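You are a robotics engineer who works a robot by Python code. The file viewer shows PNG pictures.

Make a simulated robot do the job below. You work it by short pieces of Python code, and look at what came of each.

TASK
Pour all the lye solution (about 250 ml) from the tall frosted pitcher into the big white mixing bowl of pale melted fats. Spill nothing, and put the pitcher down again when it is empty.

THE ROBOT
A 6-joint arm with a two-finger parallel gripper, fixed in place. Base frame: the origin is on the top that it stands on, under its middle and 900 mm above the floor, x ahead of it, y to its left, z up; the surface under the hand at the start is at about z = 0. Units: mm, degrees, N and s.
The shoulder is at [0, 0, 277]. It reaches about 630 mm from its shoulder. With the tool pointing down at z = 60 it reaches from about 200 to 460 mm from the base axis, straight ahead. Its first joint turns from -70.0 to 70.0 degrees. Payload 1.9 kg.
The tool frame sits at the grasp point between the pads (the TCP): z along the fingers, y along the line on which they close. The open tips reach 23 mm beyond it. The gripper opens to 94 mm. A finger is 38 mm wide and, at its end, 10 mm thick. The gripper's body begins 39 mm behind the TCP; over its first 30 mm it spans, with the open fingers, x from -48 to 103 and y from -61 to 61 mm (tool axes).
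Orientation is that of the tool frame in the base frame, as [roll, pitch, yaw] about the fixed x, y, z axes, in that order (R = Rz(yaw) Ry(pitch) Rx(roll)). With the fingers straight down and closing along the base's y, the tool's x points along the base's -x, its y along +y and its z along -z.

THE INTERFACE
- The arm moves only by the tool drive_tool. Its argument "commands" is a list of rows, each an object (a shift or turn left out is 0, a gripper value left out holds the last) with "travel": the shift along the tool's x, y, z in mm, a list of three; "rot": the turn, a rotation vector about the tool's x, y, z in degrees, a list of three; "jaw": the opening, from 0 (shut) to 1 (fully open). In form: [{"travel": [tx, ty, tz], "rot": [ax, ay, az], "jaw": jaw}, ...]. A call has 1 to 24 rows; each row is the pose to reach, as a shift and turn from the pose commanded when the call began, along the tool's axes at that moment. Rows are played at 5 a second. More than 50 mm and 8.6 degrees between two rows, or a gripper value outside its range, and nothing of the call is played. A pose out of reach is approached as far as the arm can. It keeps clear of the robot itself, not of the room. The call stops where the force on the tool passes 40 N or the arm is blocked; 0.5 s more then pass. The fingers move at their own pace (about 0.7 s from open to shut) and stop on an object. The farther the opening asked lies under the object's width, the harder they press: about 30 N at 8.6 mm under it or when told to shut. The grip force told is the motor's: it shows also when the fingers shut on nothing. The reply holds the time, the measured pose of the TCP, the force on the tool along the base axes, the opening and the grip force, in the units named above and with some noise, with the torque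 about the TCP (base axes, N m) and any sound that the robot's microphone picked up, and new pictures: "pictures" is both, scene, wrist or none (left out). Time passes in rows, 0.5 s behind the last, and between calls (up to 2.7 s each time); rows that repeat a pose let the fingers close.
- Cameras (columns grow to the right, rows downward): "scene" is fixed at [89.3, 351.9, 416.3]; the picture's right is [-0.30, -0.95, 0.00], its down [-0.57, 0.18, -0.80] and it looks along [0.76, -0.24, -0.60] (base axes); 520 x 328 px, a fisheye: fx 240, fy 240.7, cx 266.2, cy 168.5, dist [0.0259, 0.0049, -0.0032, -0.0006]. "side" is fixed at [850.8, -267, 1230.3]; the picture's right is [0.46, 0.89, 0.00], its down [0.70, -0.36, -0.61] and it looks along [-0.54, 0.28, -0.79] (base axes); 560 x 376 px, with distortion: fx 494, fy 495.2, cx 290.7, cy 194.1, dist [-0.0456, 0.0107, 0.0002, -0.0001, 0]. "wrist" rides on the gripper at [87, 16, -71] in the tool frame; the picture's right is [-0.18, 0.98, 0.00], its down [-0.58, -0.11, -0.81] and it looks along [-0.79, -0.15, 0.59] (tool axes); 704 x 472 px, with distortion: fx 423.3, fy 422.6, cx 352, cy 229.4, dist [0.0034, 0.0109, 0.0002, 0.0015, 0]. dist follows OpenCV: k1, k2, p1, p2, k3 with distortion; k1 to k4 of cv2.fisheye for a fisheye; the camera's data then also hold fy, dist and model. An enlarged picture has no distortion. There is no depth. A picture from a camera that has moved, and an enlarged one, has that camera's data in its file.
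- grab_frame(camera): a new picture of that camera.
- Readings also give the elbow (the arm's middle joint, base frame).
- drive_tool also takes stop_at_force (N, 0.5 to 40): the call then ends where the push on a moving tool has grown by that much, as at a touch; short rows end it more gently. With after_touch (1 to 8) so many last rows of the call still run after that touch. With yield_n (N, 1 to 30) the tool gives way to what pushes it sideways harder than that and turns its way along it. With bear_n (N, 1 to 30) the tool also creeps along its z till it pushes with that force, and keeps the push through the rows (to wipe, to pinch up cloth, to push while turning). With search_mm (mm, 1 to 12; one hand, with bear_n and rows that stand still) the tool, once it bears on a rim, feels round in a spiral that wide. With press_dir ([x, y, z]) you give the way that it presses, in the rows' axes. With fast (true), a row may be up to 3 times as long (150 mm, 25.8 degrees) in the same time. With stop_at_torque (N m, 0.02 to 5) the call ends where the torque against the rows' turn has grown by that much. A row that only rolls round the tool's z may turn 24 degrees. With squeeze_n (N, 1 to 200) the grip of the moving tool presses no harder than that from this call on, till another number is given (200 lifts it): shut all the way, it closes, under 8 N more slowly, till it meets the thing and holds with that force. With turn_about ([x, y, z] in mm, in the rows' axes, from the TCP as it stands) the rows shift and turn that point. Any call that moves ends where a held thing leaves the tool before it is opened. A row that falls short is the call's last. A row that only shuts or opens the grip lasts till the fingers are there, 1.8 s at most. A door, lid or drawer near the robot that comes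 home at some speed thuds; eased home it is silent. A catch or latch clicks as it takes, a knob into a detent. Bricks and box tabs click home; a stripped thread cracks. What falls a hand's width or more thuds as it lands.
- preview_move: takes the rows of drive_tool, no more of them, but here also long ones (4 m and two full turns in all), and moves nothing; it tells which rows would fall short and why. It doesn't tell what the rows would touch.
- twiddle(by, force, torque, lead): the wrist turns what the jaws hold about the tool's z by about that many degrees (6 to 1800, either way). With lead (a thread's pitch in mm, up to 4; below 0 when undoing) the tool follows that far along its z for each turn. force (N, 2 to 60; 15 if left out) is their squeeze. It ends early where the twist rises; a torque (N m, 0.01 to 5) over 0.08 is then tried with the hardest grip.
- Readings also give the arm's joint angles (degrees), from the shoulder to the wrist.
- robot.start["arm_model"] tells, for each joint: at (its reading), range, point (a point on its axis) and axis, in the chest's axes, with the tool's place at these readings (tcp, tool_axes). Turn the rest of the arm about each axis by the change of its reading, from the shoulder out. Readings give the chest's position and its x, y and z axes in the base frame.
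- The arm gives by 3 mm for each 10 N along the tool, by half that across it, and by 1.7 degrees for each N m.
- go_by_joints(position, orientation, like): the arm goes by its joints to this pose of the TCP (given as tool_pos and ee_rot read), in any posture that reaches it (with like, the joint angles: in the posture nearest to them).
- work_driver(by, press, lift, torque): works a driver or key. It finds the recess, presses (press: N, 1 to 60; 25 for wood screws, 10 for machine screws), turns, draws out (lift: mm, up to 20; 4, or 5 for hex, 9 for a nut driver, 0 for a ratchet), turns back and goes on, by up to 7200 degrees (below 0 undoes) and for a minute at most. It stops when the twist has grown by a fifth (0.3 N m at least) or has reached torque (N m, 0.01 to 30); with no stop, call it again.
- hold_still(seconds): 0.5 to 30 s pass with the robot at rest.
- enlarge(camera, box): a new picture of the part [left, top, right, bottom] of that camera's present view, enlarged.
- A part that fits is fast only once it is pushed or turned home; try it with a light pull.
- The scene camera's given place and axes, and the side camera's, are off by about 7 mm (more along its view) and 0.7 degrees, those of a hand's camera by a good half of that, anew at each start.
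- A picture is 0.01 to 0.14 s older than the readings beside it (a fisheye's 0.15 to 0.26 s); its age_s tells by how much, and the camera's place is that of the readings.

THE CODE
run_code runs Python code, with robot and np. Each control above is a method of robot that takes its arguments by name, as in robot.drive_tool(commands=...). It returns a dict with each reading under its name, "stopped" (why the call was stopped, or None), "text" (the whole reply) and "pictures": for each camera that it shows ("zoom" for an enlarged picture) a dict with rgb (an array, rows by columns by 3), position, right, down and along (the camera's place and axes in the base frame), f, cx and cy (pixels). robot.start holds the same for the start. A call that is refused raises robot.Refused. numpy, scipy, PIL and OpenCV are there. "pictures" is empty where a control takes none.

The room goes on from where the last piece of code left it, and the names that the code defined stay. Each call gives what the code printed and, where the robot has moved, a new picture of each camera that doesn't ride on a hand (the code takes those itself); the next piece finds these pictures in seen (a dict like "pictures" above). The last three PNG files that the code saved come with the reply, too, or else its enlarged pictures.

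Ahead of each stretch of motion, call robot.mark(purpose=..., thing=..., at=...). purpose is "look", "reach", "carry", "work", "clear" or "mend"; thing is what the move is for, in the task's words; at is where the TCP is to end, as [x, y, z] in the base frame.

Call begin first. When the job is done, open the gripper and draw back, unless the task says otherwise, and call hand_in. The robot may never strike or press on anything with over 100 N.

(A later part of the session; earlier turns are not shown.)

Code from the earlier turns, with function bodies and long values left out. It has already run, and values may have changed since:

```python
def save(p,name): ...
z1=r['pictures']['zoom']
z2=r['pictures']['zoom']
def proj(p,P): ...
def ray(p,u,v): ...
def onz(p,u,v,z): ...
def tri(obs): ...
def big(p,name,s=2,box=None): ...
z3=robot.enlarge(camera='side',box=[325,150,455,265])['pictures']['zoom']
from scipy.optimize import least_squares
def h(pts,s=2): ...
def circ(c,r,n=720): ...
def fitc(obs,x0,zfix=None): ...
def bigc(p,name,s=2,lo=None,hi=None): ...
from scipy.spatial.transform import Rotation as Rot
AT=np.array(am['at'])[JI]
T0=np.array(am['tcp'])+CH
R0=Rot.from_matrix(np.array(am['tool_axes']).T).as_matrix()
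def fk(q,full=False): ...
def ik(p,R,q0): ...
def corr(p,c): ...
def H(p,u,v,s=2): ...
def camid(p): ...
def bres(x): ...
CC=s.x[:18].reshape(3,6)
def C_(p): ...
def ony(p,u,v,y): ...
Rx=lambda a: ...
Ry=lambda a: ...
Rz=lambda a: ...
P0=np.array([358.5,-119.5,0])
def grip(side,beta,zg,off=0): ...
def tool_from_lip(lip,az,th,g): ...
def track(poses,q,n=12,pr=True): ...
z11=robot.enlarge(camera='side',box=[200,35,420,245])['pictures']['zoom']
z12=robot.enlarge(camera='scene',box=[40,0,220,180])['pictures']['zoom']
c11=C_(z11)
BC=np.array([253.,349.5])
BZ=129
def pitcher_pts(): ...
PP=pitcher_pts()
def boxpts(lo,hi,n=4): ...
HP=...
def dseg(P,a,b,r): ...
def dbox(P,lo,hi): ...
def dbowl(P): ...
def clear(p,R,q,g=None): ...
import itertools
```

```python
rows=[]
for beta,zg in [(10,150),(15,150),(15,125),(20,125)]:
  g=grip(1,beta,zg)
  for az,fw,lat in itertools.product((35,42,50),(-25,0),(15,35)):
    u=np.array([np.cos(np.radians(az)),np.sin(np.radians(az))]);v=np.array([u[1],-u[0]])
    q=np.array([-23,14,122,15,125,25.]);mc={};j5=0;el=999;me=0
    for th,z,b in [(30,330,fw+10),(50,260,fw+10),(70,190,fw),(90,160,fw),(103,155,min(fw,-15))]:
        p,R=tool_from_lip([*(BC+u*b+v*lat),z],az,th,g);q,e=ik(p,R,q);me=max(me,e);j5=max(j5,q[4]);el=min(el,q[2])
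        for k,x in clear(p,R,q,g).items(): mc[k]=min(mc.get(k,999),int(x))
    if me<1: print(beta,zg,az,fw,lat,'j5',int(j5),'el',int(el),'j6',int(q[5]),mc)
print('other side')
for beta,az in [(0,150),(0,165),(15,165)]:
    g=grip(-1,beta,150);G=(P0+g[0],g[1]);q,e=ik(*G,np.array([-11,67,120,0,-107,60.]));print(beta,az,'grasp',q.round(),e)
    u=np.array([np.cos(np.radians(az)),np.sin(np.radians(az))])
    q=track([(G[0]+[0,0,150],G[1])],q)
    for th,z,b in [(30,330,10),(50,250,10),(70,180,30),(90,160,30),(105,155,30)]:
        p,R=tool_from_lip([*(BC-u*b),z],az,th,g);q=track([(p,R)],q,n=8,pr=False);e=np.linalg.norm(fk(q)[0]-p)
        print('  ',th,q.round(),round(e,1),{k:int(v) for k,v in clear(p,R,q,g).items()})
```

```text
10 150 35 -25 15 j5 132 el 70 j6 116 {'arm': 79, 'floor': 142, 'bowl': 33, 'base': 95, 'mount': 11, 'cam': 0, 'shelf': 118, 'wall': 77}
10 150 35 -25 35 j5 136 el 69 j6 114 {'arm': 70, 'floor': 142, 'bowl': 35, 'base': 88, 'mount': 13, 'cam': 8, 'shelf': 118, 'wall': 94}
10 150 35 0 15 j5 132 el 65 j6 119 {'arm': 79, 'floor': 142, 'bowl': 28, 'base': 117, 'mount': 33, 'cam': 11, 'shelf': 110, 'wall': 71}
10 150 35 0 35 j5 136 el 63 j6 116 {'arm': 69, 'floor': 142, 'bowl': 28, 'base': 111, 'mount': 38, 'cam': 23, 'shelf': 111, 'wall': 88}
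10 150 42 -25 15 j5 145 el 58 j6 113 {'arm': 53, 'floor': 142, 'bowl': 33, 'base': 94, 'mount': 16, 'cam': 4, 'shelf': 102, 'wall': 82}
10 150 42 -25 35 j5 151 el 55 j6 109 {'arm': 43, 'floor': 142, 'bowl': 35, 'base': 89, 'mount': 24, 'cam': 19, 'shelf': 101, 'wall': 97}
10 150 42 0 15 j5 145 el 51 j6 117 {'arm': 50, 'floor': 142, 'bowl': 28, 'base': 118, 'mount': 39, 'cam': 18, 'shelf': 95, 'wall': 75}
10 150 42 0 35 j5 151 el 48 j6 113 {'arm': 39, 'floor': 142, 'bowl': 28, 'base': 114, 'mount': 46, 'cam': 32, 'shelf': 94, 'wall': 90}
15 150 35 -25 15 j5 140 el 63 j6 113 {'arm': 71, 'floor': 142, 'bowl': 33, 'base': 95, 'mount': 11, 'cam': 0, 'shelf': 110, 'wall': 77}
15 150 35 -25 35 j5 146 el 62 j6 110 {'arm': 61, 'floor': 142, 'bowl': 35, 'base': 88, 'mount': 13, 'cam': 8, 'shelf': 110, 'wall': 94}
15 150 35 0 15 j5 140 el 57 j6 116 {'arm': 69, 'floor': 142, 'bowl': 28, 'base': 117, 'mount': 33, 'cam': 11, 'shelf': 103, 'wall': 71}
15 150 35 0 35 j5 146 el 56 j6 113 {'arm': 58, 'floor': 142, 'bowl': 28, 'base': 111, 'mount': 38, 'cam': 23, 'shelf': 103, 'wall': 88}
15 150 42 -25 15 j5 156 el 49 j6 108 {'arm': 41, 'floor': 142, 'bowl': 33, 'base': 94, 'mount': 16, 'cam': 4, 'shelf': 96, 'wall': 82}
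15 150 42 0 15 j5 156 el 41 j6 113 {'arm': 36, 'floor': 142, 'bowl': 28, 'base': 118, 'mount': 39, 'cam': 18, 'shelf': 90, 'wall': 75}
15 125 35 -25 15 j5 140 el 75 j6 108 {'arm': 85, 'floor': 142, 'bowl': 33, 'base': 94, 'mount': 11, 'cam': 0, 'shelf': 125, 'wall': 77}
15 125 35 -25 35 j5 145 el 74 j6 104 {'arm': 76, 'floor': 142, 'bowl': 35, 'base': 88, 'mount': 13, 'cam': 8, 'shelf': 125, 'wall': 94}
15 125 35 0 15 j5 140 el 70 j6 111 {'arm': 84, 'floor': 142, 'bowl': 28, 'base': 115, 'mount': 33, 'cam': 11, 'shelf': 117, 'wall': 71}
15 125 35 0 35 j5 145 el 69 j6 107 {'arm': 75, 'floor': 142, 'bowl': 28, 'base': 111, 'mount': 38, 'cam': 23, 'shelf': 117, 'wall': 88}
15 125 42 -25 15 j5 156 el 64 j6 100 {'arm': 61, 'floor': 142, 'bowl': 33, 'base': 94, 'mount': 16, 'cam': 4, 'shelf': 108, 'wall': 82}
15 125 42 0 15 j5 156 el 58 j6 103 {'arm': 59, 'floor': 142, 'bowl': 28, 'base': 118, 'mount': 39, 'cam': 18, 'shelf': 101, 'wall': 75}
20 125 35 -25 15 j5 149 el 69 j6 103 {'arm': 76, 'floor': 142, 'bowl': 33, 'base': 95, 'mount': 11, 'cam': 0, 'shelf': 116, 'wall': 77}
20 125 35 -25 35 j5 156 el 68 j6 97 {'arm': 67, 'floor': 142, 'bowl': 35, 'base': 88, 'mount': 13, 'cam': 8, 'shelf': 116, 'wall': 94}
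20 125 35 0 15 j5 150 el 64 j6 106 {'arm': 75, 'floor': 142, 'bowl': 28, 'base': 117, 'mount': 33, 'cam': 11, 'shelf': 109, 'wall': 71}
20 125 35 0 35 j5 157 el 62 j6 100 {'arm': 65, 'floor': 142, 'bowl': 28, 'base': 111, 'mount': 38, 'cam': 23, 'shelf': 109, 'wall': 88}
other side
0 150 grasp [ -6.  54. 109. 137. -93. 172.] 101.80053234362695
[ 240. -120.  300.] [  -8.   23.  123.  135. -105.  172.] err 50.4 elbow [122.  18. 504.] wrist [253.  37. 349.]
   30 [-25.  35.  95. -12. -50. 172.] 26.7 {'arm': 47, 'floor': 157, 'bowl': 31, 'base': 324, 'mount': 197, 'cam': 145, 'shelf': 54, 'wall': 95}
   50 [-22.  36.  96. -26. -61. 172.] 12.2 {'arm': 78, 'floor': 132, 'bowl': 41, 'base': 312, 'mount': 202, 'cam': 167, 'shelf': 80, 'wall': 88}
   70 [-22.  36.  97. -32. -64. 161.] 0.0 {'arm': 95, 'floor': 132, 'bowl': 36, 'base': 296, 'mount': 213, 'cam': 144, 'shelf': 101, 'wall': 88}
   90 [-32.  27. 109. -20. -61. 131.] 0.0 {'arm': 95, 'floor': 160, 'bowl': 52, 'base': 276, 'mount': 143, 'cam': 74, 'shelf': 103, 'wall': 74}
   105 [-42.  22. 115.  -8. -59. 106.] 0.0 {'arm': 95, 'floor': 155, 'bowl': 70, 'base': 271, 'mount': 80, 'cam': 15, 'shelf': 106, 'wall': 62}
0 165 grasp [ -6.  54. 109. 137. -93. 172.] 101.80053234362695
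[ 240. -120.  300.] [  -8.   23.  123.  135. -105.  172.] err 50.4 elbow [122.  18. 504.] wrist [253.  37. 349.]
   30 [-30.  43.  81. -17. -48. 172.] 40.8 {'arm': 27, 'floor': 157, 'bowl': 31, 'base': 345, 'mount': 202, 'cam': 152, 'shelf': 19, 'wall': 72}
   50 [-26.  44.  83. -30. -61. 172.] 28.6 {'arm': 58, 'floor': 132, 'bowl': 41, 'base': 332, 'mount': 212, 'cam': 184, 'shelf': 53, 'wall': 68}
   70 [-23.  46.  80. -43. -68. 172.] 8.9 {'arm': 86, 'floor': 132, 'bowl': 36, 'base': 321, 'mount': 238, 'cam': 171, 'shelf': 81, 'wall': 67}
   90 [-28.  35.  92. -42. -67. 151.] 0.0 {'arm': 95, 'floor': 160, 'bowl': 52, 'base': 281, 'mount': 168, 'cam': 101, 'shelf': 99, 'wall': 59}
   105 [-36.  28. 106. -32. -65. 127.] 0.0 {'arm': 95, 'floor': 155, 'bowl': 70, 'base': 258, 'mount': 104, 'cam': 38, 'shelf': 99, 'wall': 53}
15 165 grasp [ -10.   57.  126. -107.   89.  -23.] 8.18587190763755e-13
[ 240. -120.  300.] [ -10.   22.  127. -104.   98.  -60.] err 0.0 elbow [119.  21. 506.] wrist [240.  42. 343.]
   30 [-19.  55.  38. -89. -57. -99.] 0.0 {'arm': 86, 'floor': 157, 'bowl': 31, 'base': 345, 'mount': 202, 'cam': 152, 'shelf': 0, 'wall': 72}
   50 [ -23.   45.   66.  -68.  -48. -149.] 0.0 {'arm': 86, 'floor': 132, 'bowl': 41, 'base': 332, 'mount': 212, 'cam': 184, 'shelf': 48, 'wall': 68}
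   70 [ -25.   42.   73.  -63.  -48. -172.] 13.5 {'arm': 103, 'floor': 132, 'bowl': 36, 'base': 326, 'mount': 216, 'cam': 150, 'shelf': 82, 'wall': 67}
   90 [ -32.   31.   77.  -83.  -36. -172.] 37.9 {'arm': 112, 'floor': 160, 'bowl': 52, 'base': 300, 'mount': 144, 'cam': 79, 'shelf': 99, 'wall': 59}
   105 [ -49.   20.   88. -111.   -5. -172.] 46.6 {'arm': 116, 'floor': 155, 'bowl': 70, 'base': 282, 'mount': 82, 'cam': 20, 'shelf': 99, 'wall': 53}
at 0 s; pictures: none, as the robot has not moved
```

```python
print('blender head',tri([H(C_(z1),600,960),H(C_(z2),395,165)]))
BETA,ZG,OFF=13,128,3
g=grip(1,BETA,ZG,OFF);G=(P0+np.array([0,.5,0])+g[0],g[1])
PRE=(G[0]-45*G[1][:,2],G[1])
qpre,e=ik(*PRE,np.array([53,70,68,-16,140,-29.]));print(PRE[0],qpre.round(),e)
CMD=[T0.copy(),R0.copy()];JAW=1.
def mkrows(poses,jaws=None):
    p0,Rr=CMD;out=[]
    for i,(p,R) in enumerate(poses):
        d={'travel':(Rr.T@(p-p0)).round(2).tolist(),'rot':np.degrees(Rot.from_matrix(Rr.T@R).as_rotvec()).round(3).tolist()}
        if jaws is not None: d['jaw']=float(np.round(jaws[i] if np.ndim(jaws) else jaws,3))
        out.append(d)
    return out
def steps(poses,start=None):
    a=[tuple(start or CMD)]+list(poses)
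    return np.array([[np.linalg.norm(b[0]-c[0]),np.degrees(np.linalg.norm(Rot.from_matrix(b[1].T@c[1]).as_rotvec()))] for b,c in zip(a[:-1],a[1:])])
def meas(r): return np.array(r['tool_pos']),Rot.from_euler('xyz',r['ee_rot'],degrees=True).as_matrix()
def go(poses,jaws=None,**kw):
    global CMD
    r=robot.drive_tool(commands=mkrows(poses,jaws),**kw);print(r['text'])
    m=meas(r)
    if r['stopped']: CMD=[m[0],m[1]];print('STOPPED',r['stopped'])
    else:
        CMD=[poses[-1][0].copy(),poses[-1][1].copy()]
        print('off',(m[0]-CMD[0]).round(1),np.degrees(Rot.from_matrix(m[1]@CMD[1].T).as_rotvec()).round(2))
    return r
def ease(n,a=.25):
    t=np.linspace(0,1,1001);v=np.minimum(1,np.minimum(t,1-t)/a);v=np.sin(v*np.pi/2)**1.5;s=np.cumsum(v);s=(s-s[0])/(s[-1]-s[0]);return np.interp(np.arange(1,n+1)/n,t,s)
def fingers(op): return np.vstack([boxpts([-19,op/2,-39],[19,op/2+14,23]),boxpts([-19,-op/2-14,-39],[19,-op/2,23])])
ss=ease(24);app=[];jw=[]
for s_ in ss:
    w=np.array([1-(1-s_)**1.35,s_**1.7,s_**1.3,s_,s_,s_])
    q=AT+(qpre-AT)*w;p,R=fk(q);app.append((p,R));op=94+(44-94)*min(1,s_*1.4);jw.append(op/94)
    A=np.vstack([HP,fingers(op)])@R.T+p
    d=np.linalg.norm(A[:,None]-(PP+P0)[None],axis=2).min()
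    print(p.round(),q.round(),int(op),'pitcher',int(d),'minz',int(A[:,2].min()),{k:int(v) for k,v in clear(p,R,q).items() if k in('base','cam','mount')})
print(steps(app).max(0))
pv=robot.preview_move(commands=mkrows(app,jw));print(pv['text'])
```

```text
blender head (array([ 176.57974807, -118.70735166,   31.94618982]), [np.float64(0.3831105591766083), np.float64(0.38311055917646886)])
[ 240.         -165.76976311  138.79765061] [ 54.  76.  63. -18. 142. -32.] 3.291781255002909e-13
[227. 157. 368.] [-34.  11.  83. -32. 104.   2.] 93 pitcher 211 minz 345 {'base': 179, 'mount': 130, 'cam': 90}
[230. 151. 368.] [-33.  11.  83. -32. 104.   2.] 92 pitcher 206 minz 344 {'base': 179, 'mount': 135, 'cam': 94}
[236. 140. 368.] [-30.  11.  83. -32. 105.   1.] 91 pitcher 198 minz 343 {'base': 180, 'mount': 143, 'cam': 101}
[243. 125. 367.] [-25.  12.  83. -31. 107.  -0.] 88 pitcher 185 minz 341 {'base': 181, 'mount': 156, 'cam': 112}
[252. 105. 364.] [-20.  13.  82. -31. 109.  -2.] 85 pitcher 171 minz 338 {'base': 184, 'mount': 170, 'cam': 129}
[261.  83. 360.] [-14.  14.  81. -30. 111.  -4.] 81 pitcher 155 minz 333 {'base': 186, 'mount': 186, 'cam': 149}
[268.  62. 355.] [ -8.  16.  80. -29. 113.  -6.] 77 pitcher 139 minz 326 {'base': 189, 'mount': 202, 'cam': 172}
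[275.  40. 348.] [ -2.  19.  79. -28. 115.  -7.] 73 pitcher 124 minz 319 {'base': 193, 'mount': 219, 'cam': 197}
[280.  18. 340.] [  3.  21.  78. -27. 117.  -9.] 70 pitcher 110 minz 310 {'base': 196, 'mount': 236, 'cam': 222}
[284.  -4. 331.] [  9.  24.  77. -27. 119. -11.] 66 pitcher 96 minz 300 {'base': 200, 'mount': 253, 'cam': 249}
[286. -26. 321.] [ 14.  28.  76. -26. 121. -13.] 62 pitcher 82 minz 289 {'base': 204, 'mount': 270, 'cam': 276}
[287. -47. 309.] [ 19.  31.  75. -25. 123. -15.] 58 pitcher 67 minz 276 {'base': 208, 'mount': 287, 'cam': 304}
[286. -68. 296.] [ 24.  35.  74. -24. 125. -16.] 55 pitcher 52 minz 263 {'base': 211, 'mount': 292, 'cam': 331}
[284. -87. 281.] [ 29.  39.  73. -24. 127. -18.] 51 pitcher 37 minz 249 {'base': 215, 'mount': 289, 'cam': 359}
[ 280. -106.  266.] [ 33.  43.  71. -23. 129. -20.] 47 pitcher 25 minz 233 {'base': 219, 'mount': 286, 'cam': 386}
[ 275. -123.  249.] [ 38.  48.  70. -22. 131. -22.] 44 pitcher 13 minz 217 {'base': 221, 'mount': 283, 'cam': 411}
[ 269. -138.  230.] [ 42.  53.  69. -21. 133. -24.] 44 pitcher 6 minz 199 {'base': 224, 'mount': 280, 'cam': 435}
[ 263. -150.  211.] [ 45.  58.  67. -21. 136. -25.] 44 pitcher 2 minz 181 {'base': 226, 'mount': 276, 'cam': 456}
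[ 255. -160.  191.] [ 48.  63.  66. -20. 138. -27.] 44 pitcher 1 minz 162 {'base': 220, 'mount': 272, 'cam': 476}
[ 249. -165.  172.] [ 51.  68.  65. -19. 139. -29.] 44 pitcher 6 minz 142 {'base': 214, 'mount': 268, 'cam': 492}
[ 244. -167.  156.] [ 53.  72.  64. -19. 141. -30.] 44 pitcher 12 minz 123 {'base': 210, 'mount': 265, 'cam': 503}
[ 241. -167.  145.] [ 54.  75.  63. -18. 142. -31.] 44 pitcher 15 minz 110 {'base': 206, 'mount': 263, 'cam': 510}
[ 240. -166.  140.] [ 54.  76.  63. -18. 142. -31.] 44 pitcher 15 minz 103 {'base': 205, 'mount': 262, 'cam': 513}
[ 240. -166.  139.] [ 54.  76.  63. -18. 142. -32.] 44 pitcher 16 minz 102 {'base': 204, 'mount': 261, 'cam': 513}
[24.57400139  6.6704727 ]
every row is in reach
at 0 s; pictures: scene, side
```

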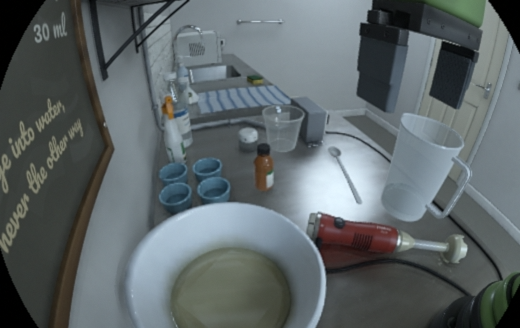

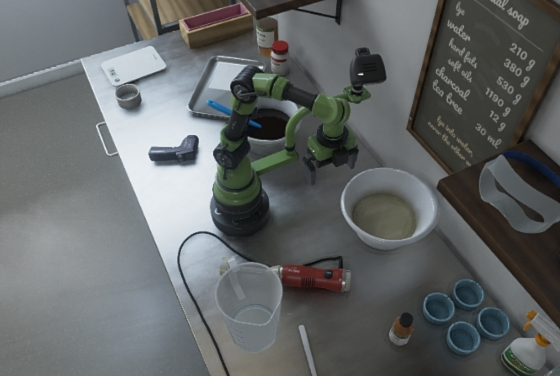

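```python
from scipy.interpolate import PchipInterpolator as Pch
app=[];jw=[];info=[]
for s_ in ss:
    w=np.array([1-(1-s_)**1.7,s_**2.0,s_,s_,s_,s_])
    q=AT+(qpre-AT)*w;q[2]+=22*np.sin(np.pi*s_**1.9)
    p,R=fk(q);app.append((p,R));op=94+(44-94)*min(1,s_*1.4);jw.append(op/94)
    A=np.vstack([HP,fingers(op)])@R.T+p
    d=np.linalg.norm(A[:,None]-(PP+P0)[None],axis=2).min()
    print(p.round(),q.round(),'pitcher',int(d),'minz',int(A[:,2].min()),'base',int(clear(p,R,q)['base']))
print(steps(app).max(0))
# volume held against tilt
xs,ys,zs=np.meshgrid(np.arange(-90,90,1.5),np.arange(-75,75,1.5),np.arange(3,216,1.5),indexing='ij')
aa=np.abs(np.arctan2(ys,xs));rr=58.5+13*zs/216+np.maximum(0,1-aa/.6)*np.maximum(0,(zs-165)/51)*14
ins=np.hypot(xs,ys)<rr;VX,VZ=xs[ins],zs[ins]
def vol(th): t=np.radians(th);return ((-(VX-86)*np.sin(t)+(VZ-216)*np.cos(t))<0).sum()*1.5**3/1000
print([(t,int(vol(t))) for t in (55,60,63,66,68,70,72,74,76,78,80,82,84,86,88,90)])
AZ=38;u_=np.array([np.cos(np.radians(AZ)),np.sin(np.radians(AZ))]);v_=np.array([u_[1],-u_[0]])
L=BC+v_*32;print(L)
KEY=np.array([[447.5,-119,216,0,0],[447.5,-117,256,0,0],[440,-85,312,3,1],[425,30,340,14,6],[380,170,335,27,18],[322,272,292,37,36],[*(L+2*u_),222,39,56],[*L,196,39,64],[*L,178,39,70],[*L,163,38.5,80],[*(L-3*u_),156,38,90],[*(L-12*u_),153,37,105]])
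def kpose(k): return tool_from_lip(k[:3],k[3],k[4],g)
kp=[kpose(k) for k in KEY]
st=steps(kp[1:],kp[0]);S=np.r_[0,np.cumsum(np.hypot(st[:,0],st[:,1]*3.5))];path=Pch(S,KEY)
q=ik(*G,qpre)[0]
for s_ in np.linspace(0,S[-1],30):
    k=path(s_);p,R=kpose(k);q,e=ik(p,R,q);c=clear(p,R,q,g);Rp=R@g[1].T;Pw=PP@Rp.T+(p-Rp@g[0]);c['blender']=dseg(Pw,[177,-119,32],[345,150,32],35)
    print(k.round(),q.round(),round(e),{a:int(b) for a,b in c.items() if a not in('shelf','wall')})
pv=robot.preview_move(commands=mkrows(app[3::4]+[G]+kp[1:],.4));print(pv['text'])
```

```text
[227. 156. 368.] [-34.  11.  83. -32. 104.   2.] pitcher 210 minz 345 base 179
[232. 149. 369.] [-32.  11.  83. -32. 104.   2.] pitcher 205 minz 345 base 180
[239. 136. 370.] [-29.  11.  83. -32. 105.   1.] pitcher 195 minz 345 base 181
[248. 115. 370.] [-23.  11.  82. -31. 107.  -0.] pitcher 180 minz 344 base 182
[256.  89. 368.] [-17.  12.  82. -31. 109.  -2.] pitcher 164 minz 341 base 183
[261.  62. 363.] [-10.  13.  82. -30. 111.  -4.] pitcher 148 minz 336 base 184
[263.  35. 356.] [ -3.  14.  83. -29. 113.  -6.] pitcher 134 minz 327 base 184
[261.  11. 347.] [  4.  16.  84. -28. 115.  -7.] pitcher 122 minz 317 base 184
[257. -12. 335.] [ 10.  18.  85. -27. 117.  -9.] pitcher 110 minz 306 base 183
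[250. -31. 323.] [ 16.  21.  86. -27. 119. -11.] pitcher 96 minz 293 base 181
[243. -48. 310.] [ 21.  24.  88. -26. 121. -13.] pitcher 80 minz 279 base 175
[234. -62. 297.] [ 27.  27.  89. -25. 123. -15.] pitcher 66 minz 265 base 170
[226. -74. 284.] [ 31.  31.  91. -24. 125. -16.] pitcher 57 minz 252 base 166
[220. -84. 271.] [ 36.  35.  91. -24. 127. -18.] pitcher 48 minz 239 base 164
[215. -94. 258.] [ 40.  40.  91. -23. 129. -20.] pitcher 38 minz 226 base 164
[ 213. -104.  244.] [ 43.  44.  90. -22. 131. -22.] pitcher 23 minz 213 base 167
[ 214. -115.  229.] [ 46.  50.  88. -21. 133. -24.] pitcher 11 minz 199 base 174
[ 217. -127.  212.] [ 49.  55.  85. -21. 136. -25.] pitcher 2 minz 179 base 183
[ 222. -140.  193.] [ 51.  61.  80. -20. 138. -27.] pitcher 4 minz 158 base 188
[ 228. -152.  174.] [ 53.  67.  74. -19. 139. -29.] pitcher 13 minz 138 base 194
[ 233. -160.  158.] [ 53.  71.  69. -19. 141. -30.] pitcher 19 minz 121 base 199
[ 237. -164.  146.] [ 54.  74.  65. -18. 142. -31.] pitcher 17 minz 109 base 202
[ 240. -165.  140.] [ 54.  76.  63. -18. 142. -31.] pitcher 16 minz 103 base 204
[ 240. -166.  139.] [ 54.  76.  63. -18. 142. -32.] pitcher 16 minz 102 base 204
[28.49884114  8.17247868]
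[(55, 1132), (60, 839), (63, 667), (66, 507), (68, 409), (70, 318), (72, 236), (74, 164), (76, 102), (78, 51), (80, 16), (82, 0), (84, 0), (86, 0), (88, 0), (90, 0)]
[272.70116721 324.28365588]
[ 448. -119.  216.    0.    0.] [ 50.  72.  79.  -3. 124. -25.] 0 {'arm': 82, 'floor': 0, 'bowl': 277, 'base': 175, 'mount': 230, 'cam': 431, 'blender': 16}
[ 448. -118.  243.    0.    0.] [ 50.  67.  82.  -4. 126. -25.] 0 {'arm': 82, 'floor': 26, 'bowl': 277, 'base': 176, 'mount': 229, 'cam': 421, 'blender': 33}
[ 447. -114.  268.    0.    0.] [ 49.  62.  85.  -6. 128. -25.] 0 {'arm': 82, 'floor': 52, 'bowl': 275, 'base': 177, 'mount': 230, 'cam': 410, 'blender': 52}
[ 444. -102.  294.    1.    0.] [ 49.  57.  89.  -7. 131. -25.] 0 {'arm': 82, 'floor': 78, 'bowl': 266, 'base': 174, 'mount': 227, 'cam': 393, 'blender': 58}
[440. -85. 312.   3.   1.] [ 47.  52.  93.  -9. 132. -25.] 0 {'arm': 82, 'floor': 96, 'bowl': 251, 'base': 169, 'mount': 220, 'cam': 375, 'blender': 60}
[437. -61. 323.   5.   2.] [ 45.  48.  96.  -9. 133. -24.] 0 {'arm': 82, 'floor': 108, 'bowl': 231, 'base': 159, 'mount': 210, 'cam': 354, 'blender': 60}
[433. -28. 333.   8.   3.] [ 42.  44. 100.  -9. 133. -23.] 0 {'arm': 83, 'floor': 118, 'bowl': 205, 'base': 149, 'mount': 198, 'cam': 328, 'blender': 62}
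[429.   7. 339.  12.   5.] [ 38.  41. 104.  -9. 133. -21.] 0 {'arm': 85, 'floor': 125, 'bowl': 176, 'base': 140, 'mount': 188, 'cam': 300, 'blender': 66}
[423.  39. 340.  15.   7.] [ 34.  38. 107.  -8. 132. -19.] 0 {'arm': 86, 'floor': 128, 'bowl': 150, 'base': 133, 'mount': 180, 'cam': 276, 'blender': 67}
[416.  70. 340.  18.   9.] [ 30.  35. 110.  -7. 131. -17.] 0 {'arm': 88, 'floor': 130, 'bowl': 125, 'base': 126, 'mount': 172, 'cam': 251, 'blender': 67}
[406. 101. 339.  21.  11.] [ 26.  32. 113.  -6. 131. -14.] 0 {'arm': 90, 'floor': 132, 'bowl': 102, 'base': 116, 'mount': 163, 'cam': 225, 'blender': 66}
[396. 131. 337.  23.  14.] [ 22.  30. 115.  -6. 131. -10.] 0 {'arm': 92, 'floor': 134, 'bowl': 81, 'base': 108, 'mount': 155, 'cam': 200, 'blender': 67}
[384. 160. 336.  26.  17.] [ 17.  27. 117.  -5. 132.  -6.] 0 {'arm': 93, 'floor': 137, 'bowl': 63, 'base': 104, 'mount': 149, 'cam': 176, 'blender': 71}
[372. 187. 333.  29.  20.] [ 13.  24. 117.  -5. 134.  -2.] 0 {'arm': 93, 'floor': 139, 'bowl': 51, 'base': 102, 'mount': 145, 'cam': 154, 'blender': 77}
[359. 214. 325.  32.  24.] [  8.  23. 118.  -4. 135.   2.] 0 {'arm': 93, 'floor': 139, 'bowl': 41, 'base': 101, 'mount': 135, 'cam': 133, 'blender': 85}
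[344. 239. 313.  34.  29.] [  3.  22. 118.  -3. 136.   8.] 0 {'arm': 93, 'floor': 136, 'bowl': 35, 'base': 98, 'mount': 116, 'cam': 112, 'blender': 96}
[330. 261. 300.  36.  33.] [ -2.  21. 118.  -1. 136.  14.] 0 {'arm': 93, 'floor': 134, 'bowl': 33, 'base': 98, 'mount': 99, 'cam': 94, 'blender': 109}
[316. 280. 286.  37.  38.] [ -7.  20. 118.   3. 134.  21.] 0 {'arm': 93, 'floor': 133, 'bowl': 32, 'base': 99, 'mount': 81, 'cam': 81, 'blender': 124}
[300. 299. 269.  38.  43.] [-12.  20. 119.   8. 132.  29.] 0 {'arm': 93, 'floor': 130, 'bowl': 31, 'base': 104, 'mount': 62, 'cam': 68, 'blender': 142}
[285. 316. 249.  39.  48.] [-17.  21. 119.  13. 129.  37.] 0 {'arm': 93, 'floor': 127, 'bowl': 30, 'base': 104, 'mount': 45, 'cam': 63, 'blender': 159}
[276. 325. 229.  39.  54.] [-20.  22. 117.  16. 128.  44.] 0 {'arm': 93, 'floor': 124, 'bowl': 30, 'base': 104, 'mount': 37, 'cam': 61, 'blender': 171}
[273. 325. 208.  39.  60.] [-22.  25. 114.  17. 130.  50.] 0 {'arm': 93, 'floor': 125, 'bowl': 30, 'base': 104, 'mount': 36, 'cam': 61, 'blender': 175}
[273. 324. 188.  39.  67.] [-22.  29. 109.  16. 132.  56.] 0 {'arm': 93, 'floor': 127, 'bowl': 28, 'base': 108, 'mount': 38, 'cam': 65, 'blender': 175}
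[273. 324. 174.  39.  72.] [-23.  32. 103.  16. 135.  63.] 0 {'arm': 93, 'floor': 135, 'bowl': 27, 'base': 113, 'mount': 43, 'cam': 68, 'blender': 172}
[273. 324. 165.  39.  78.] [-24.  35.  97.  17. 138.  70.] 0 {'arm': 93, 'floor': 147, 'bowl': 32, 'base': 120, 'mount': 49, 'cam': 67, 'blender': 172}
[272. 324. 160.  38.  83.] [-25.  37.  91.  17. 141.  77.] 0 {'arm': 93, 'floor': 160, 'bowl': 39, 'base': 126, 'mount': 54, 'cam': 65, 'blender': 172}
[271. 323. 157.  38.  89.] [-26.  40.  84.  18. 143.  85.] 0 {'arm': 93, 'floor': 156, 'bowl': 47, 'base': 131, 'mount': 59, 'cam': 61, 'blender': 173}
[269. 321. 155.  38.  94.] [-26.  44.  77.  20. 145.  93.] 0 {'arm': 91, 'floor': 154, 'bowl': 56, 'base': 137, 'mount': 60, 'cam': 58, 'blender': 173}
[266. 319. 153.  37. 100.] [-27.  47.  69.  22. 146. 103.] 0 {'arm': 79, 'floor': 153, 'bowl': 65, 'base': 145, 'mount': 59, 'cam': 57, 'blender': 172}
[263. 317. 153.  37. 105.] [-27.  51.  61.  25. 147. 113.] 0 {'arm': 66, 'floor': 153, 'bowl': 69, 'base': 152, 'mount': 59, 'cam': 58, 'blender': 171}
every row is in reach
at 0 s; pictures: scene, side
```

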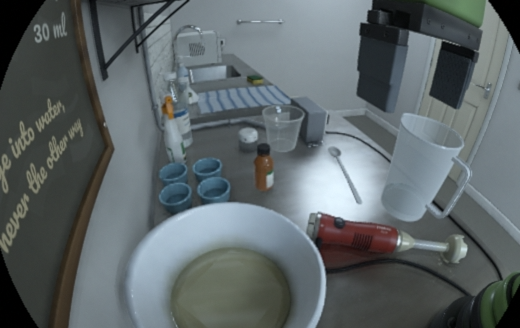

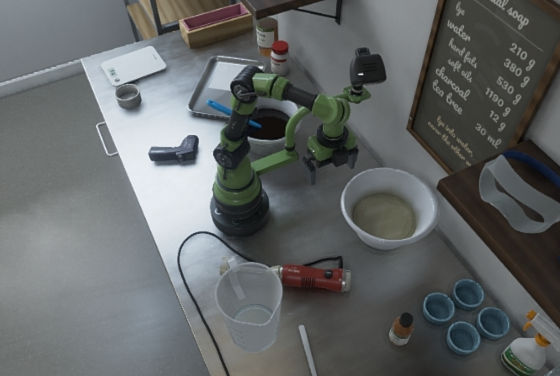

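```python
from scipy.spatial import cKDTree
hp=np.vstack([boxpts([-123,-9,57],[-114,9,197],3)]+[np.array([[-123,y,z],[-114,y,z]]) for y in(-9,0,9) for z in np.arange(57,198,4)]+[np.array([[x,y,198]]) for y in(-9,0,9) for x in np.arange(-120,-70,4)])
tree=cKDTree(np.vstack([PP,hp])+P0)
sg=np.linspace(0,1,31)
def qpath(a,s_): return AT+(qpre-AT)*s_+a.reshape(3,6).T@np.sin(np.pi*s_*np.arange(1,4))
def hand_d(p,R,op): return tree.query(np.vstack([HP,fingers(op)])@R.T+p)[0].min()
def ores(a):
    Q=np.array([qpath(a,s_) for s_ in sg]);o=list((np.diff(Q,axis=0)*[1,1,.6,.6,.6,.4]).ravel()*.5)+list((np.diff(Q,2,axis=0)).ravel()*2)
    for s_,q in zip(sg,Q):
        p,R=fk(q);op=94-50*min(1,s_*1.4);want=min(35,15+(1-s_)*110)
        o+=[max(0,want-hand_d(p,R,op))*1.0,max(0,q[4]-146)]
    return o
a0=np.zeros((3,6));a0[0,0]=15;a0[0,1]=-15
sol=least_squares(ores,a0.ravel(),diff_step=None,max_nfev=40)
sd=np.linspace(0,1,200);dense=[fk(qpath(sol.x,s_)) for s_ in sd];st=steps(dense[1:],dense[0]);Sd=np.r_[0,np.cumsum(np.hypot(st[:,0],st[:,1]*4))]
app=[];jw=[]
for e_ in ease(24):
    s_=np.interp(e_*Sd[-1],Sd,sd);q=qpath(sol.x,s_);p,R=fk(q);op=94-50*min(1,s_*1.4);app.append((p,R));jw.append(op/94)
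    print(p.round(),q.round(),int(op),int(hand_d(p,R,op)))
print(steps(app).max(0));print(robot.preview_move(commands=mkrows(app,jw))['text'])
```

```text
[228. 157. 368.] [-34.  11.  83. -32. 104.   2.] 93 210
[232. 151. 368.] [-33.  11.  83. -32. 104.   2.] 93 205
[240. 139. 367.] [-30.  12.  83. -32. 105.   1.] 91 194
[251. 121. 365.] [-25.  12.  82. -32. 105.  -0.] 89 179
[262.  97. 363.] [-19.  13.  81. -32. 107.  -2.] 86 162
[271.  71. 361.] [-13.  14.  80. -31. 108.  -3.] 83 146
[276.  45. 359.] [ -6.  16.  79. -31. 111.  -5.] 79 133
[279.  22. 356.] [  0.  17.  78. -29. 114.  -7.] 75 124
[281.   1. 354.] [  7.  19.  77. -28. 117.  -8.] 71 116
[285. -19. 350.] [ 13.  22.  75. -26. 120. -11.] 66 108
[289. -41. 342.] [ 19.  26.  73. -24. 123. -13.] 61 96
[294. -67. 331.] [ 25.  30.  71. -22. 125. -15.] 56 81
[295. -95. 315.] [ 30.  34.  68. -22. 127. -18.] 52 65
[ 293. -122.  296.] [ 35.  39.  66. -21. 127. -20.] 49 46
[ 287. -146.  274.] [ 39.  44.  65. -21. 128. -23.] 45 30
[ 279. -165.  251.] [ 43.  49.  63. -21. 129. -25.] 44 14
[ 270. -178.  226.] [ 47.  55.  62. -20. 131. -27.] 44 0
[ 260. -183.  202.] [ 49.  60.  62. -20. 133. -28.] 44 5
[ 253. -182.  181.] [ 51.  65.  62. -20. 135. -29.] 44 8
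[ 247. -177.  164.] [ 52.  69.  62. -19. 138. -30.] 44 12
[ 244. -172.  151.] [ 53.  73.  62. -19. 140. -31.] 44 14
[ 241. -168.  143.] [ 54.  75.  63. -18. 142. -31.] 44 15
[ 240. -166.  140.] [ 54.  76.  63. -18. 142. -31.] 44 15
[ 240. -166.  139.] [ 54.  76.  63. -18. 142. -32.] 44 16
[32.84360982  7.90412324]
every row is in reach
at 0 s; pictures: scene, side
```

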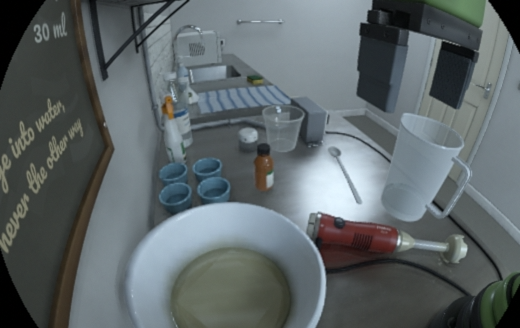

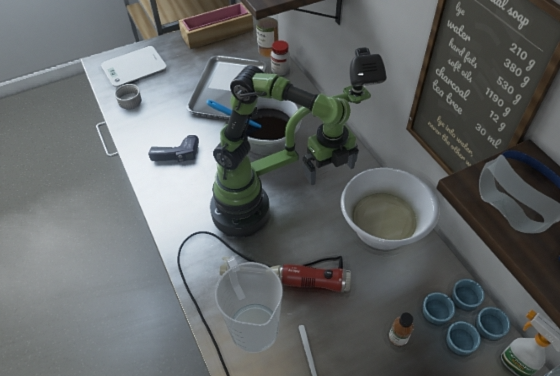

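```python
def Rb(beta,yaw=0,roll=0): return Rz(yaw)@grip(1,beta,0)[1]@Rz(roll)
WP=[(T0,R0),None,(np.array([240,-115,300.]),Rb(52,-8,-25)),(np.array([226,-170,232.]),Rb(33,-6,-10)),(np.array([232,-174,168.]),Rb(20,-2,-2)),PRE]
qm=np.array([0,17,81,-28,115,-8.]);WP[1]=fk(qm)
Q=[AT.copy(),qm]
for p,R in WP[2:]:
    q,e=ik(p,R,Q[-1]);Q.append(q);print(q.round(),e)
# keep the wrist joints gliding evenly
Q=np.array(Q);st=steps(WP[1:],WP[0]);Sk=np.r_[0,np.cumsum(np.hypot(st[:,0],st[:,1]*4))];Sk/=Sk[-1]
PW=np.array([w[0] for w in WP]);from scipy.interpolate import CubicSpline
pc=CubicSpline(Sk,PW,bc_type='natural')
def apose(s_):
    qw=AT[3:]+(qpre[3:]-AT[3:])*s_;p=pc(s_)
    x=least_squares(lambda a:fk(np.r_[a,qw])[0]-p,[np.interp(s_,Sk,Q[:,i]) for i in range(3)]).x
    return np.r_[x,qw]
sd=np.linspace(0,1,120);QD=np.array([apose(s_) for s_ in sd]);dense=[fk(q) for q in QD];st=steps(dense[1:],dense[0]);Sd=np.r_[0,np.cumsum(np.hypot(st[:,0],st[:,1]*4))]
print('dense min',[int(hand_d(*d,94-50*min(1,s_*1.4))) for d,s_ in zip(dense,sd)][60:])
app=[];jw=[]
for e_ in ease(24,.22):
    s_=np.interp(e_*Sd[-1],Sd,sd);q=apose(s_);p,R=fk(q);op=94-50*min(1,s_*1.4);app.append((p,R));jw.append(op/94)
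    print(p.round(),q.round(),int(op),int(hand_d(p,R,op)))
print(steps(app).max(0));print(robot.preview_move(commands=mkrows(app,jw))['text'])
```

```text
[ 44.  23.  95.  -3. 105. -13.] 2.281465101017529e-13
[ 56.  47.  83.  -8. 121. -22.] 1.0454826850266639e-13
[ 56.  66.  71. -14. 133. -26.] 1.8024698969095218e-13
[ 54.  76.  63. -18. 142. -32.] 2.4836139957758946e-13
dense min [86, 84, 83, 81, 79, 77, 75, 73, 71, 69, 67, 65, 63, 61, 59, 57, 54, 52, 50, 48, 45, 43, 41, 39, 37, 34, 32, 30, 29, 27, 27, 26, 25, 25, 25, 26, 26, 26, 27, 26, 26, 24, 23, 22, 21, 20, 19, 18, 19, 20, 20, 20, 20, 20, 19, 19, 19, 19, 17, 16]
[227. 156. 368.] [-34.  11.  83. -32. 104.   2.] 93 210
[230. 150. 367.] [-33.  11.  83. -32. 104.   2.] 92 205
[236. 137. 366.] [-29.  11.  84. -32. 105.   1.] 90 194
[243. 118. 363.] [-24.  12.  83. -31. 107.  -0.] 88 179
[252.  95. 361.] [-18.  13.  83. -30. 109.  -2.] 84 163
[260.  72. 357.] [-12.  14.  82. -30. 111.  -4.] 81 148
[266.  47. 354.] [ -5.  16.  82. -29. 113.  -6.] 77 135
[269.  23. 350.] [  1.  17.  81. -28. 115.  -7.] 73 123
[269.  -1. 346.] [  7.  19.  81. -27. 117.  -9.] 69 115
[266. -24. 341.] [ 14.  20.  81. -27. 119. -11.] 66 107
[262. -45. 335.] [ 20.  22.  81. -26. 121. -13.] 62 98
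[256. -66. 327.] [ 25.  24.  82. -25. 123. -15.] 58 87
[250. -86. 318.] [ 31.  27.  82. -24. 125. -16.] 55 75
[ 244. -104.  307.] [ 36.  30.  82. -24. 127. -18.] 51 64
[ 238. -122.  295.] [ 41.  34.  82. -23. 129. -20.] 48 51
[ 233. -139.  279.] [ 46.  38.  80. -22. 131. -21.] 45 38
[ 229. -155.  261.] [ 50.  44.  79. -22. 133. -23.] 44 27
[ 226. -167.  239.] [ 53.  50.  76. -21. 135. -25.] 44 26
[ 226. -174.  214.] [ 55.  57.  74. -20. 137. -26.] 44 24
[ 229. -176.  188.] [ 55.  64.  70. -19. 139. -28.] 44 18
[ 233. -173.  165.] [ 55.  70.  67. -19. 140. -30.] 44 20
[ 237. -169.  149.] [ 54.  74.  64. -18. 142. -31.] 44 19
[ 239. -166.  141.] [ 54.  76.  63. -18. 142. -31.] 44 16
[ 240. -166.  139.] [ 54.  76.  63. -18. 142. -32.] 44 16
[26.69202412  6.91720539]
every row is in reach
at 0 s; pictures: scene, side
```

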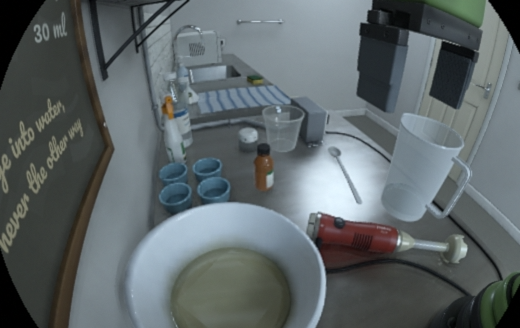

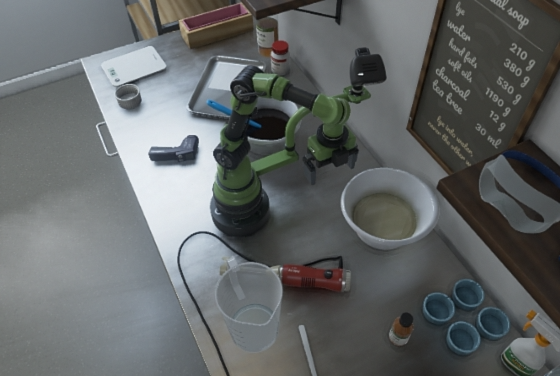

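```python
print('clear at grasp',hand_d(*G,44))
robot.mark(purpose='reach',thing='handle of the tall frosted pitcher',at=G[0].round().tolist())
r=go(app,jw,pictures='wrist');w1=r['pictures']['wrist'];big(w1,'a.png',1.5)
z13=robot.enlarge(camera='scene',box=[385,105,515,235])['pictures']['zoom'];bigc(z13,'b.png')
z14=robot.enlarge(camera='side',box=[150,190,310,330])['pictures']['zoom'];bigc(z14,'c.png')
```

```text
clear at grasp 10.938185097470999
t: 5.2
tool_pos: [238.8, -166.6, 138.5]
ee_rot: [179.4, -77.0, 90.7]
ft_force: [-0.1, 0.1, -0.9]
torque: [0.01, 0.03, 0.04]
opening: 43.5
gripper_force: 0.1
joint angles: [54.1, 76.6, 0.0, 62.4, -18.4, 142.8, -31.9]
elbow: [151.9, -205.7, 312.6]
joints allow a turn about the tool's z of: [200.0, -140.0]
chest position: [-0.6, -0.2, 276.7]
chest axes: [[1.0, 0.0, 0.0], [0.0, 1.0, 0.0], [0.0, 0.0, 1.0]]
off [-1.2 -0.8 -0.3] [ 0.   -0.13  0.12]
at 5 s; pictures: scene, side, a.png, b.png, c.png
```

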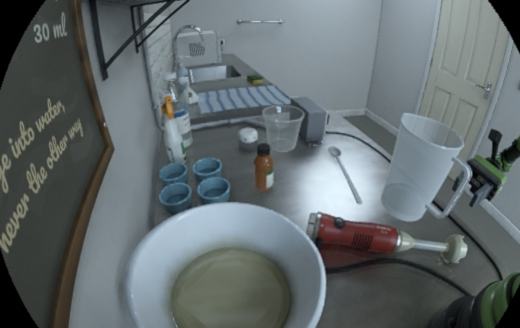

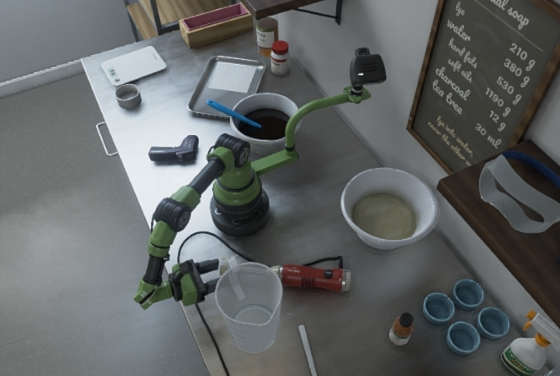

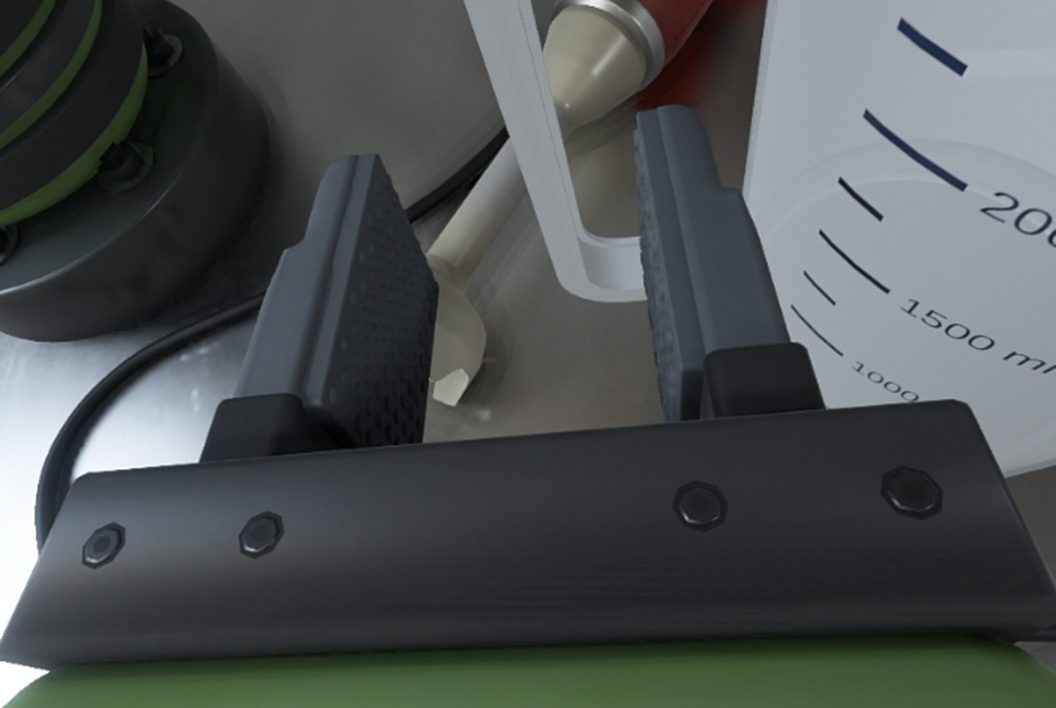

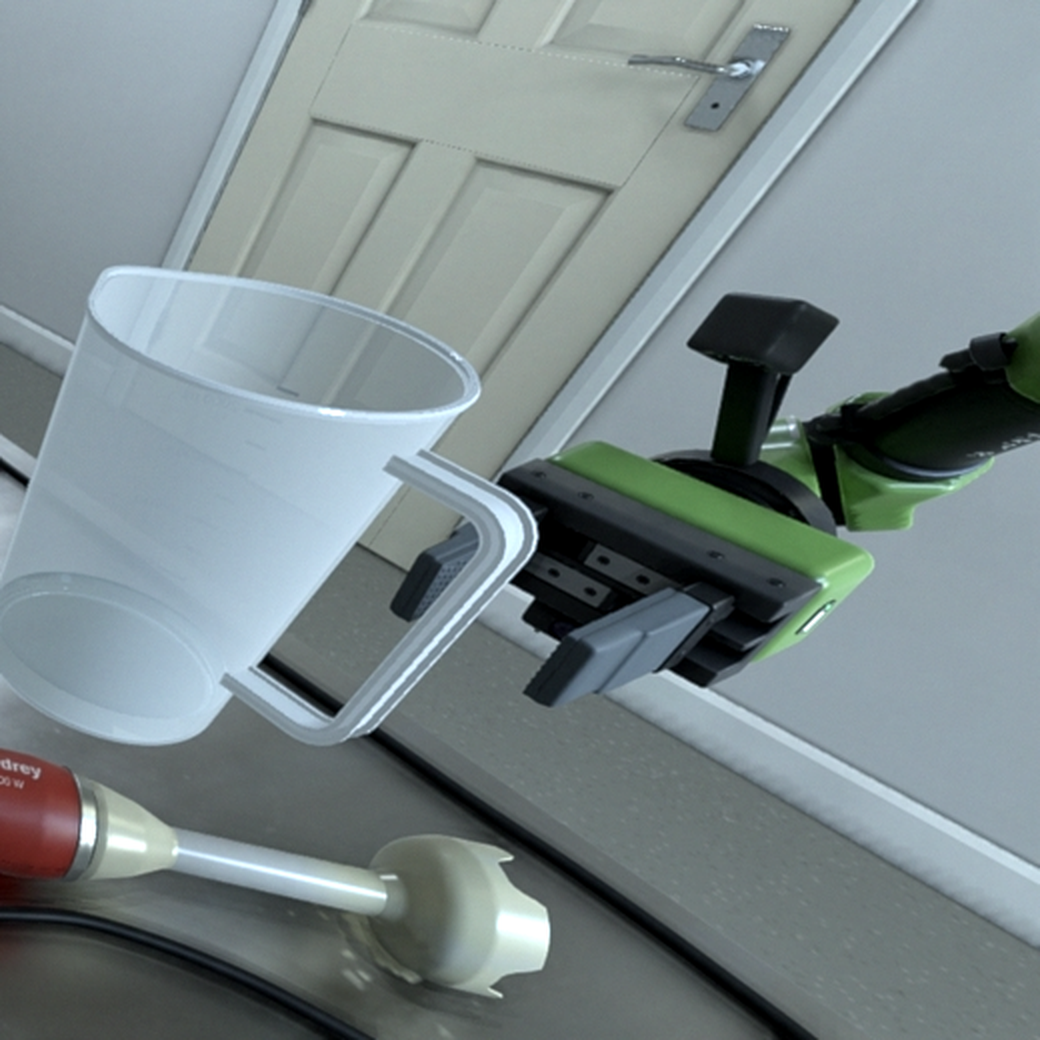

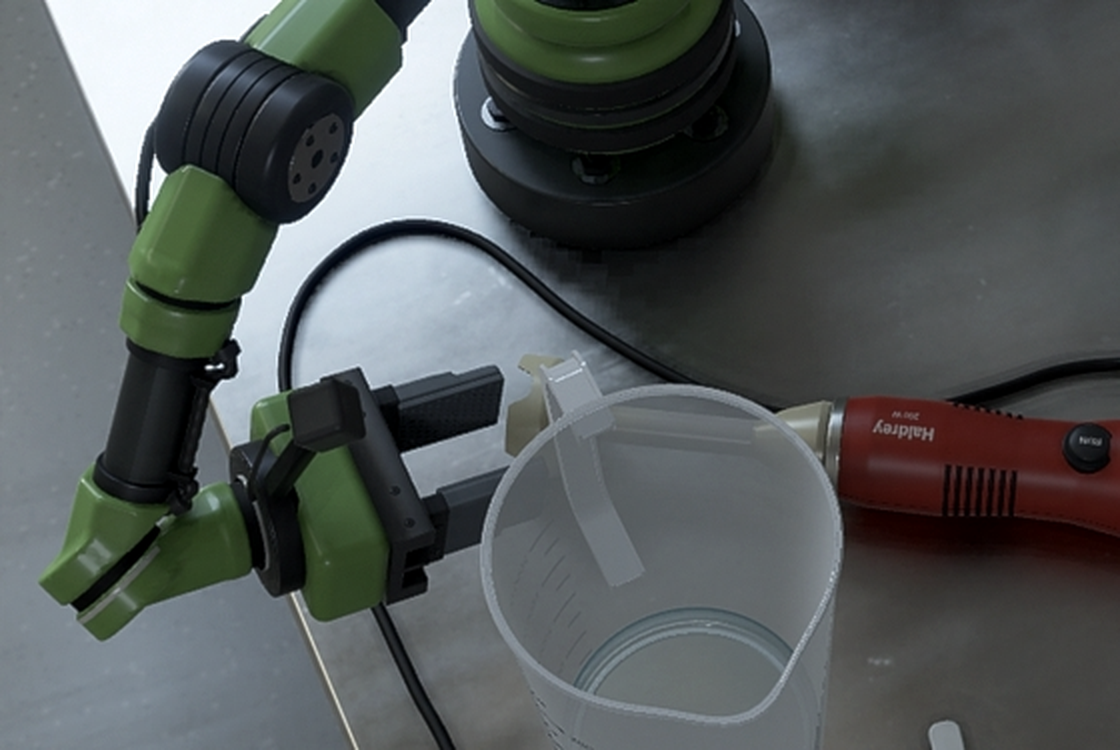

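```python
pm,Rm=meas(r);pm0,Rm0=meas(robot.start)
cw=np.r_[Rm0.T@CC[2][:3],Rm0.T@CC[2][3:]]
def Cw(p,Rm,c=None):
    c=cw if c is None else c;return corr(p,np.r_[Rm@c[:3],Rm@c[3:]])
ft=np.array([[19,-21.75,23],[-19,-21.75,23],[19,21.75,23]])@Rm.T+pm
print('tips pred',proj(Cw(w1,Rm),ft)*1.5,'raw',proj(w1,ft)*1.5)
for nm,p in (('corr',Cw(w1,Rm)),('raw',w1)):
    print(nm,'outer',[ony(p,u/1.5,v/1.5,-127.5).round(1) for u,v in [(465,0),(510,135),(556,280)]])
    print(nm,'far inner',[ony(p,u/1.5,v/1.5,-110.5).round(1) for u,v in [(530,0),(565,160),(587,230)]])
    print(nm,'tips',[(Rm.T@(p['position']-pm)+ (Rm.T@ray(p,u/1.5,v/1.5))*((x-(Rm.T@(p['position']-pm))[0])/(Rm.T@ray(p,u/1.5,v/1.5))[0])).round(1) for (u,v),x in zip([(377,153),(438,283),(638,110)],[19,-19,19])])
print('scene tips',proj(C_(z13),ft)*2,'side',proj(C_(z14),ft)*2)
z15=robot.enlarge(camera='wrist',box=[230,0,530,220])['pictures']['zoom'];bigc(z15,'a.png',1.5)
```

```text
tips pred [[387.69914397 153.20462916]
 [447.87847718 293.63077085]
 [640.39273093 113.9018558 ]] raw [[392.86282867 169.00813855]
 [451.53455004 301.88327044]
 [635.22562364 130.11495617]]
corr outer [array([ 235.2, -127.5,  168.4]), array([ 236.3, -127.5,  137.9]), array([ 237.6, -127.5,   77.3])]
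corr far inner [array([ 243.5, -110.5,  153.1]), array([ 244.7, -110.5,  107.3]), array([ 247.5, -110.5,   74.7])]
corr tips [array([ 19. , -23.8,  23.5]), array([-19. , -24.3,  26.6]), array([19. , 21.5, 24.2])]
raw outer [array([ 236.2, -127.5,  172.6]), array([ 237. , -127.5,  141.9]), array([ 237.8, -127.5,   81.3])]
raw far inner [array([ 244.4, -110.5,  157.2]), array([ 245.3, -110.5,  111.3]), array([ 247.8, -110.5,   78.6])]
raw tips [array([ 19. , -25.6,  28.6]), array([-19. , -25.5,  29.4]), array([19. , 22.8, 28.6])]
scene tips [[559.82888846 629.94311649]
 [513.17653115 688.97898216]
 [441.63794639 562.82835671]] side [[504.33798502 379.49947497]
 [496.79669068 426.12834156]
 [540.99893475 452.96813324]]
at 5 s; pictures: a.png
```

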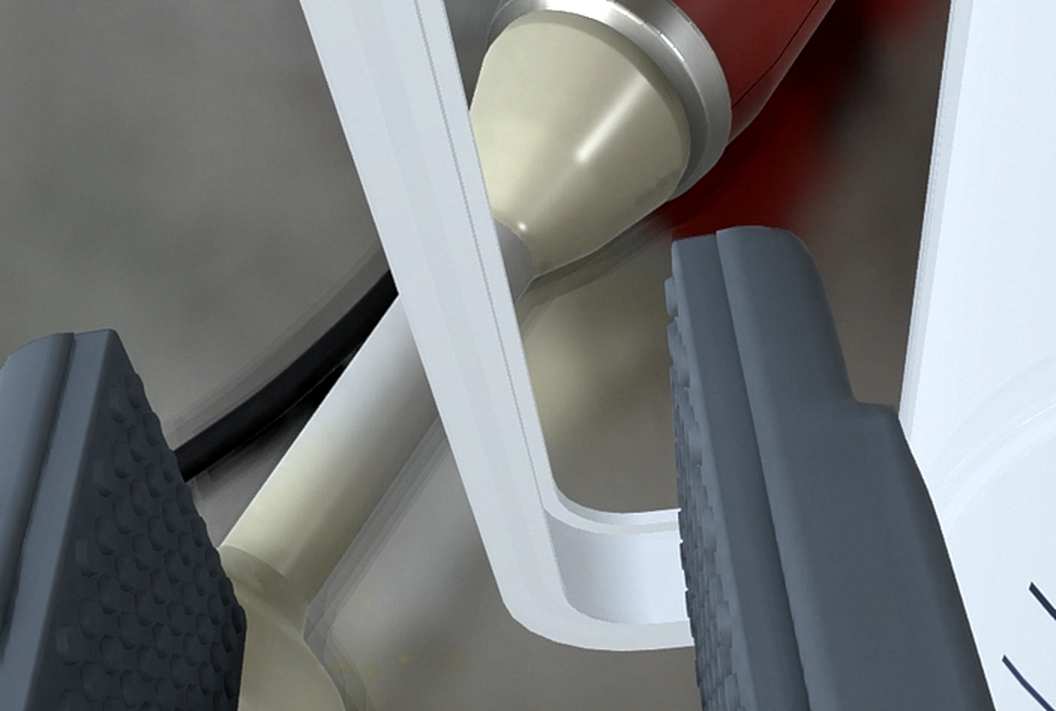

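```python
G=(np.array([241.,-121.6,128.7]),Ry(-1)@g[1])
def lerp(a,b,s_): return a[0]+(b[0]-a[0])*s_,Rot.from_rotvec(Rot.from_matrix(b[1]@a[1].T).as_rotvec()*s_).as_matrix()@a[1]
a_=tuple(CMD);ps=[lerp(a_,G,s_) for s_ in ease(6,.4)]+[G]*4
robot.mark(purpose='reach',thing='handle of the tall frosted pitcher',at=G[0].round().tolist())
r=go(ps,[44/94]*7+[0]*3,pictures='wrist');rg=r;w2=r['pictures']['wrist'];big(w2,'a.png',1.5)
z16=robot.enlarge(camera='scene',box=[385,105,515,235])['pictures']['zoom'];bigc(z16,'b.png')
z17=robot.enlarge(camera='side',box=[190,240,320,370])['pictures']['zoom'];bigc(z17,'c.png')
```

```text
t: 8.0
tool_pos: [241.3, -120.6, 129.6]
ee_rot: [178.1, -76.7, 91.8]
ft_force: [0.4, -0.2, 0.4]
mean force: [-0.12, 0.16, -0.13]
torque: [-0.01, 0.35, 0.02]
opening: 9.2
gripper_force: 29.8
joint angles: [49.8, 72.1, 0.0, 78.9, -3.0, 123.1, -24.6]
elbow: [163.2, -194.8, 333.5]
joints allow a turn about the tool's z of: [190.0, -140.0]
chest position: [-0.6, -0.2, 276.7]
chest axes: [[1.0, 0.0, 0.0], [0.0, 1.0, 0.0], [0.0, 0.0, 1.0]]
off [0.3 1.  0.9] [-0.29  0.56 -0.05]
at 8 s; pictures: scene, side, a.png, b.png, c.png
```

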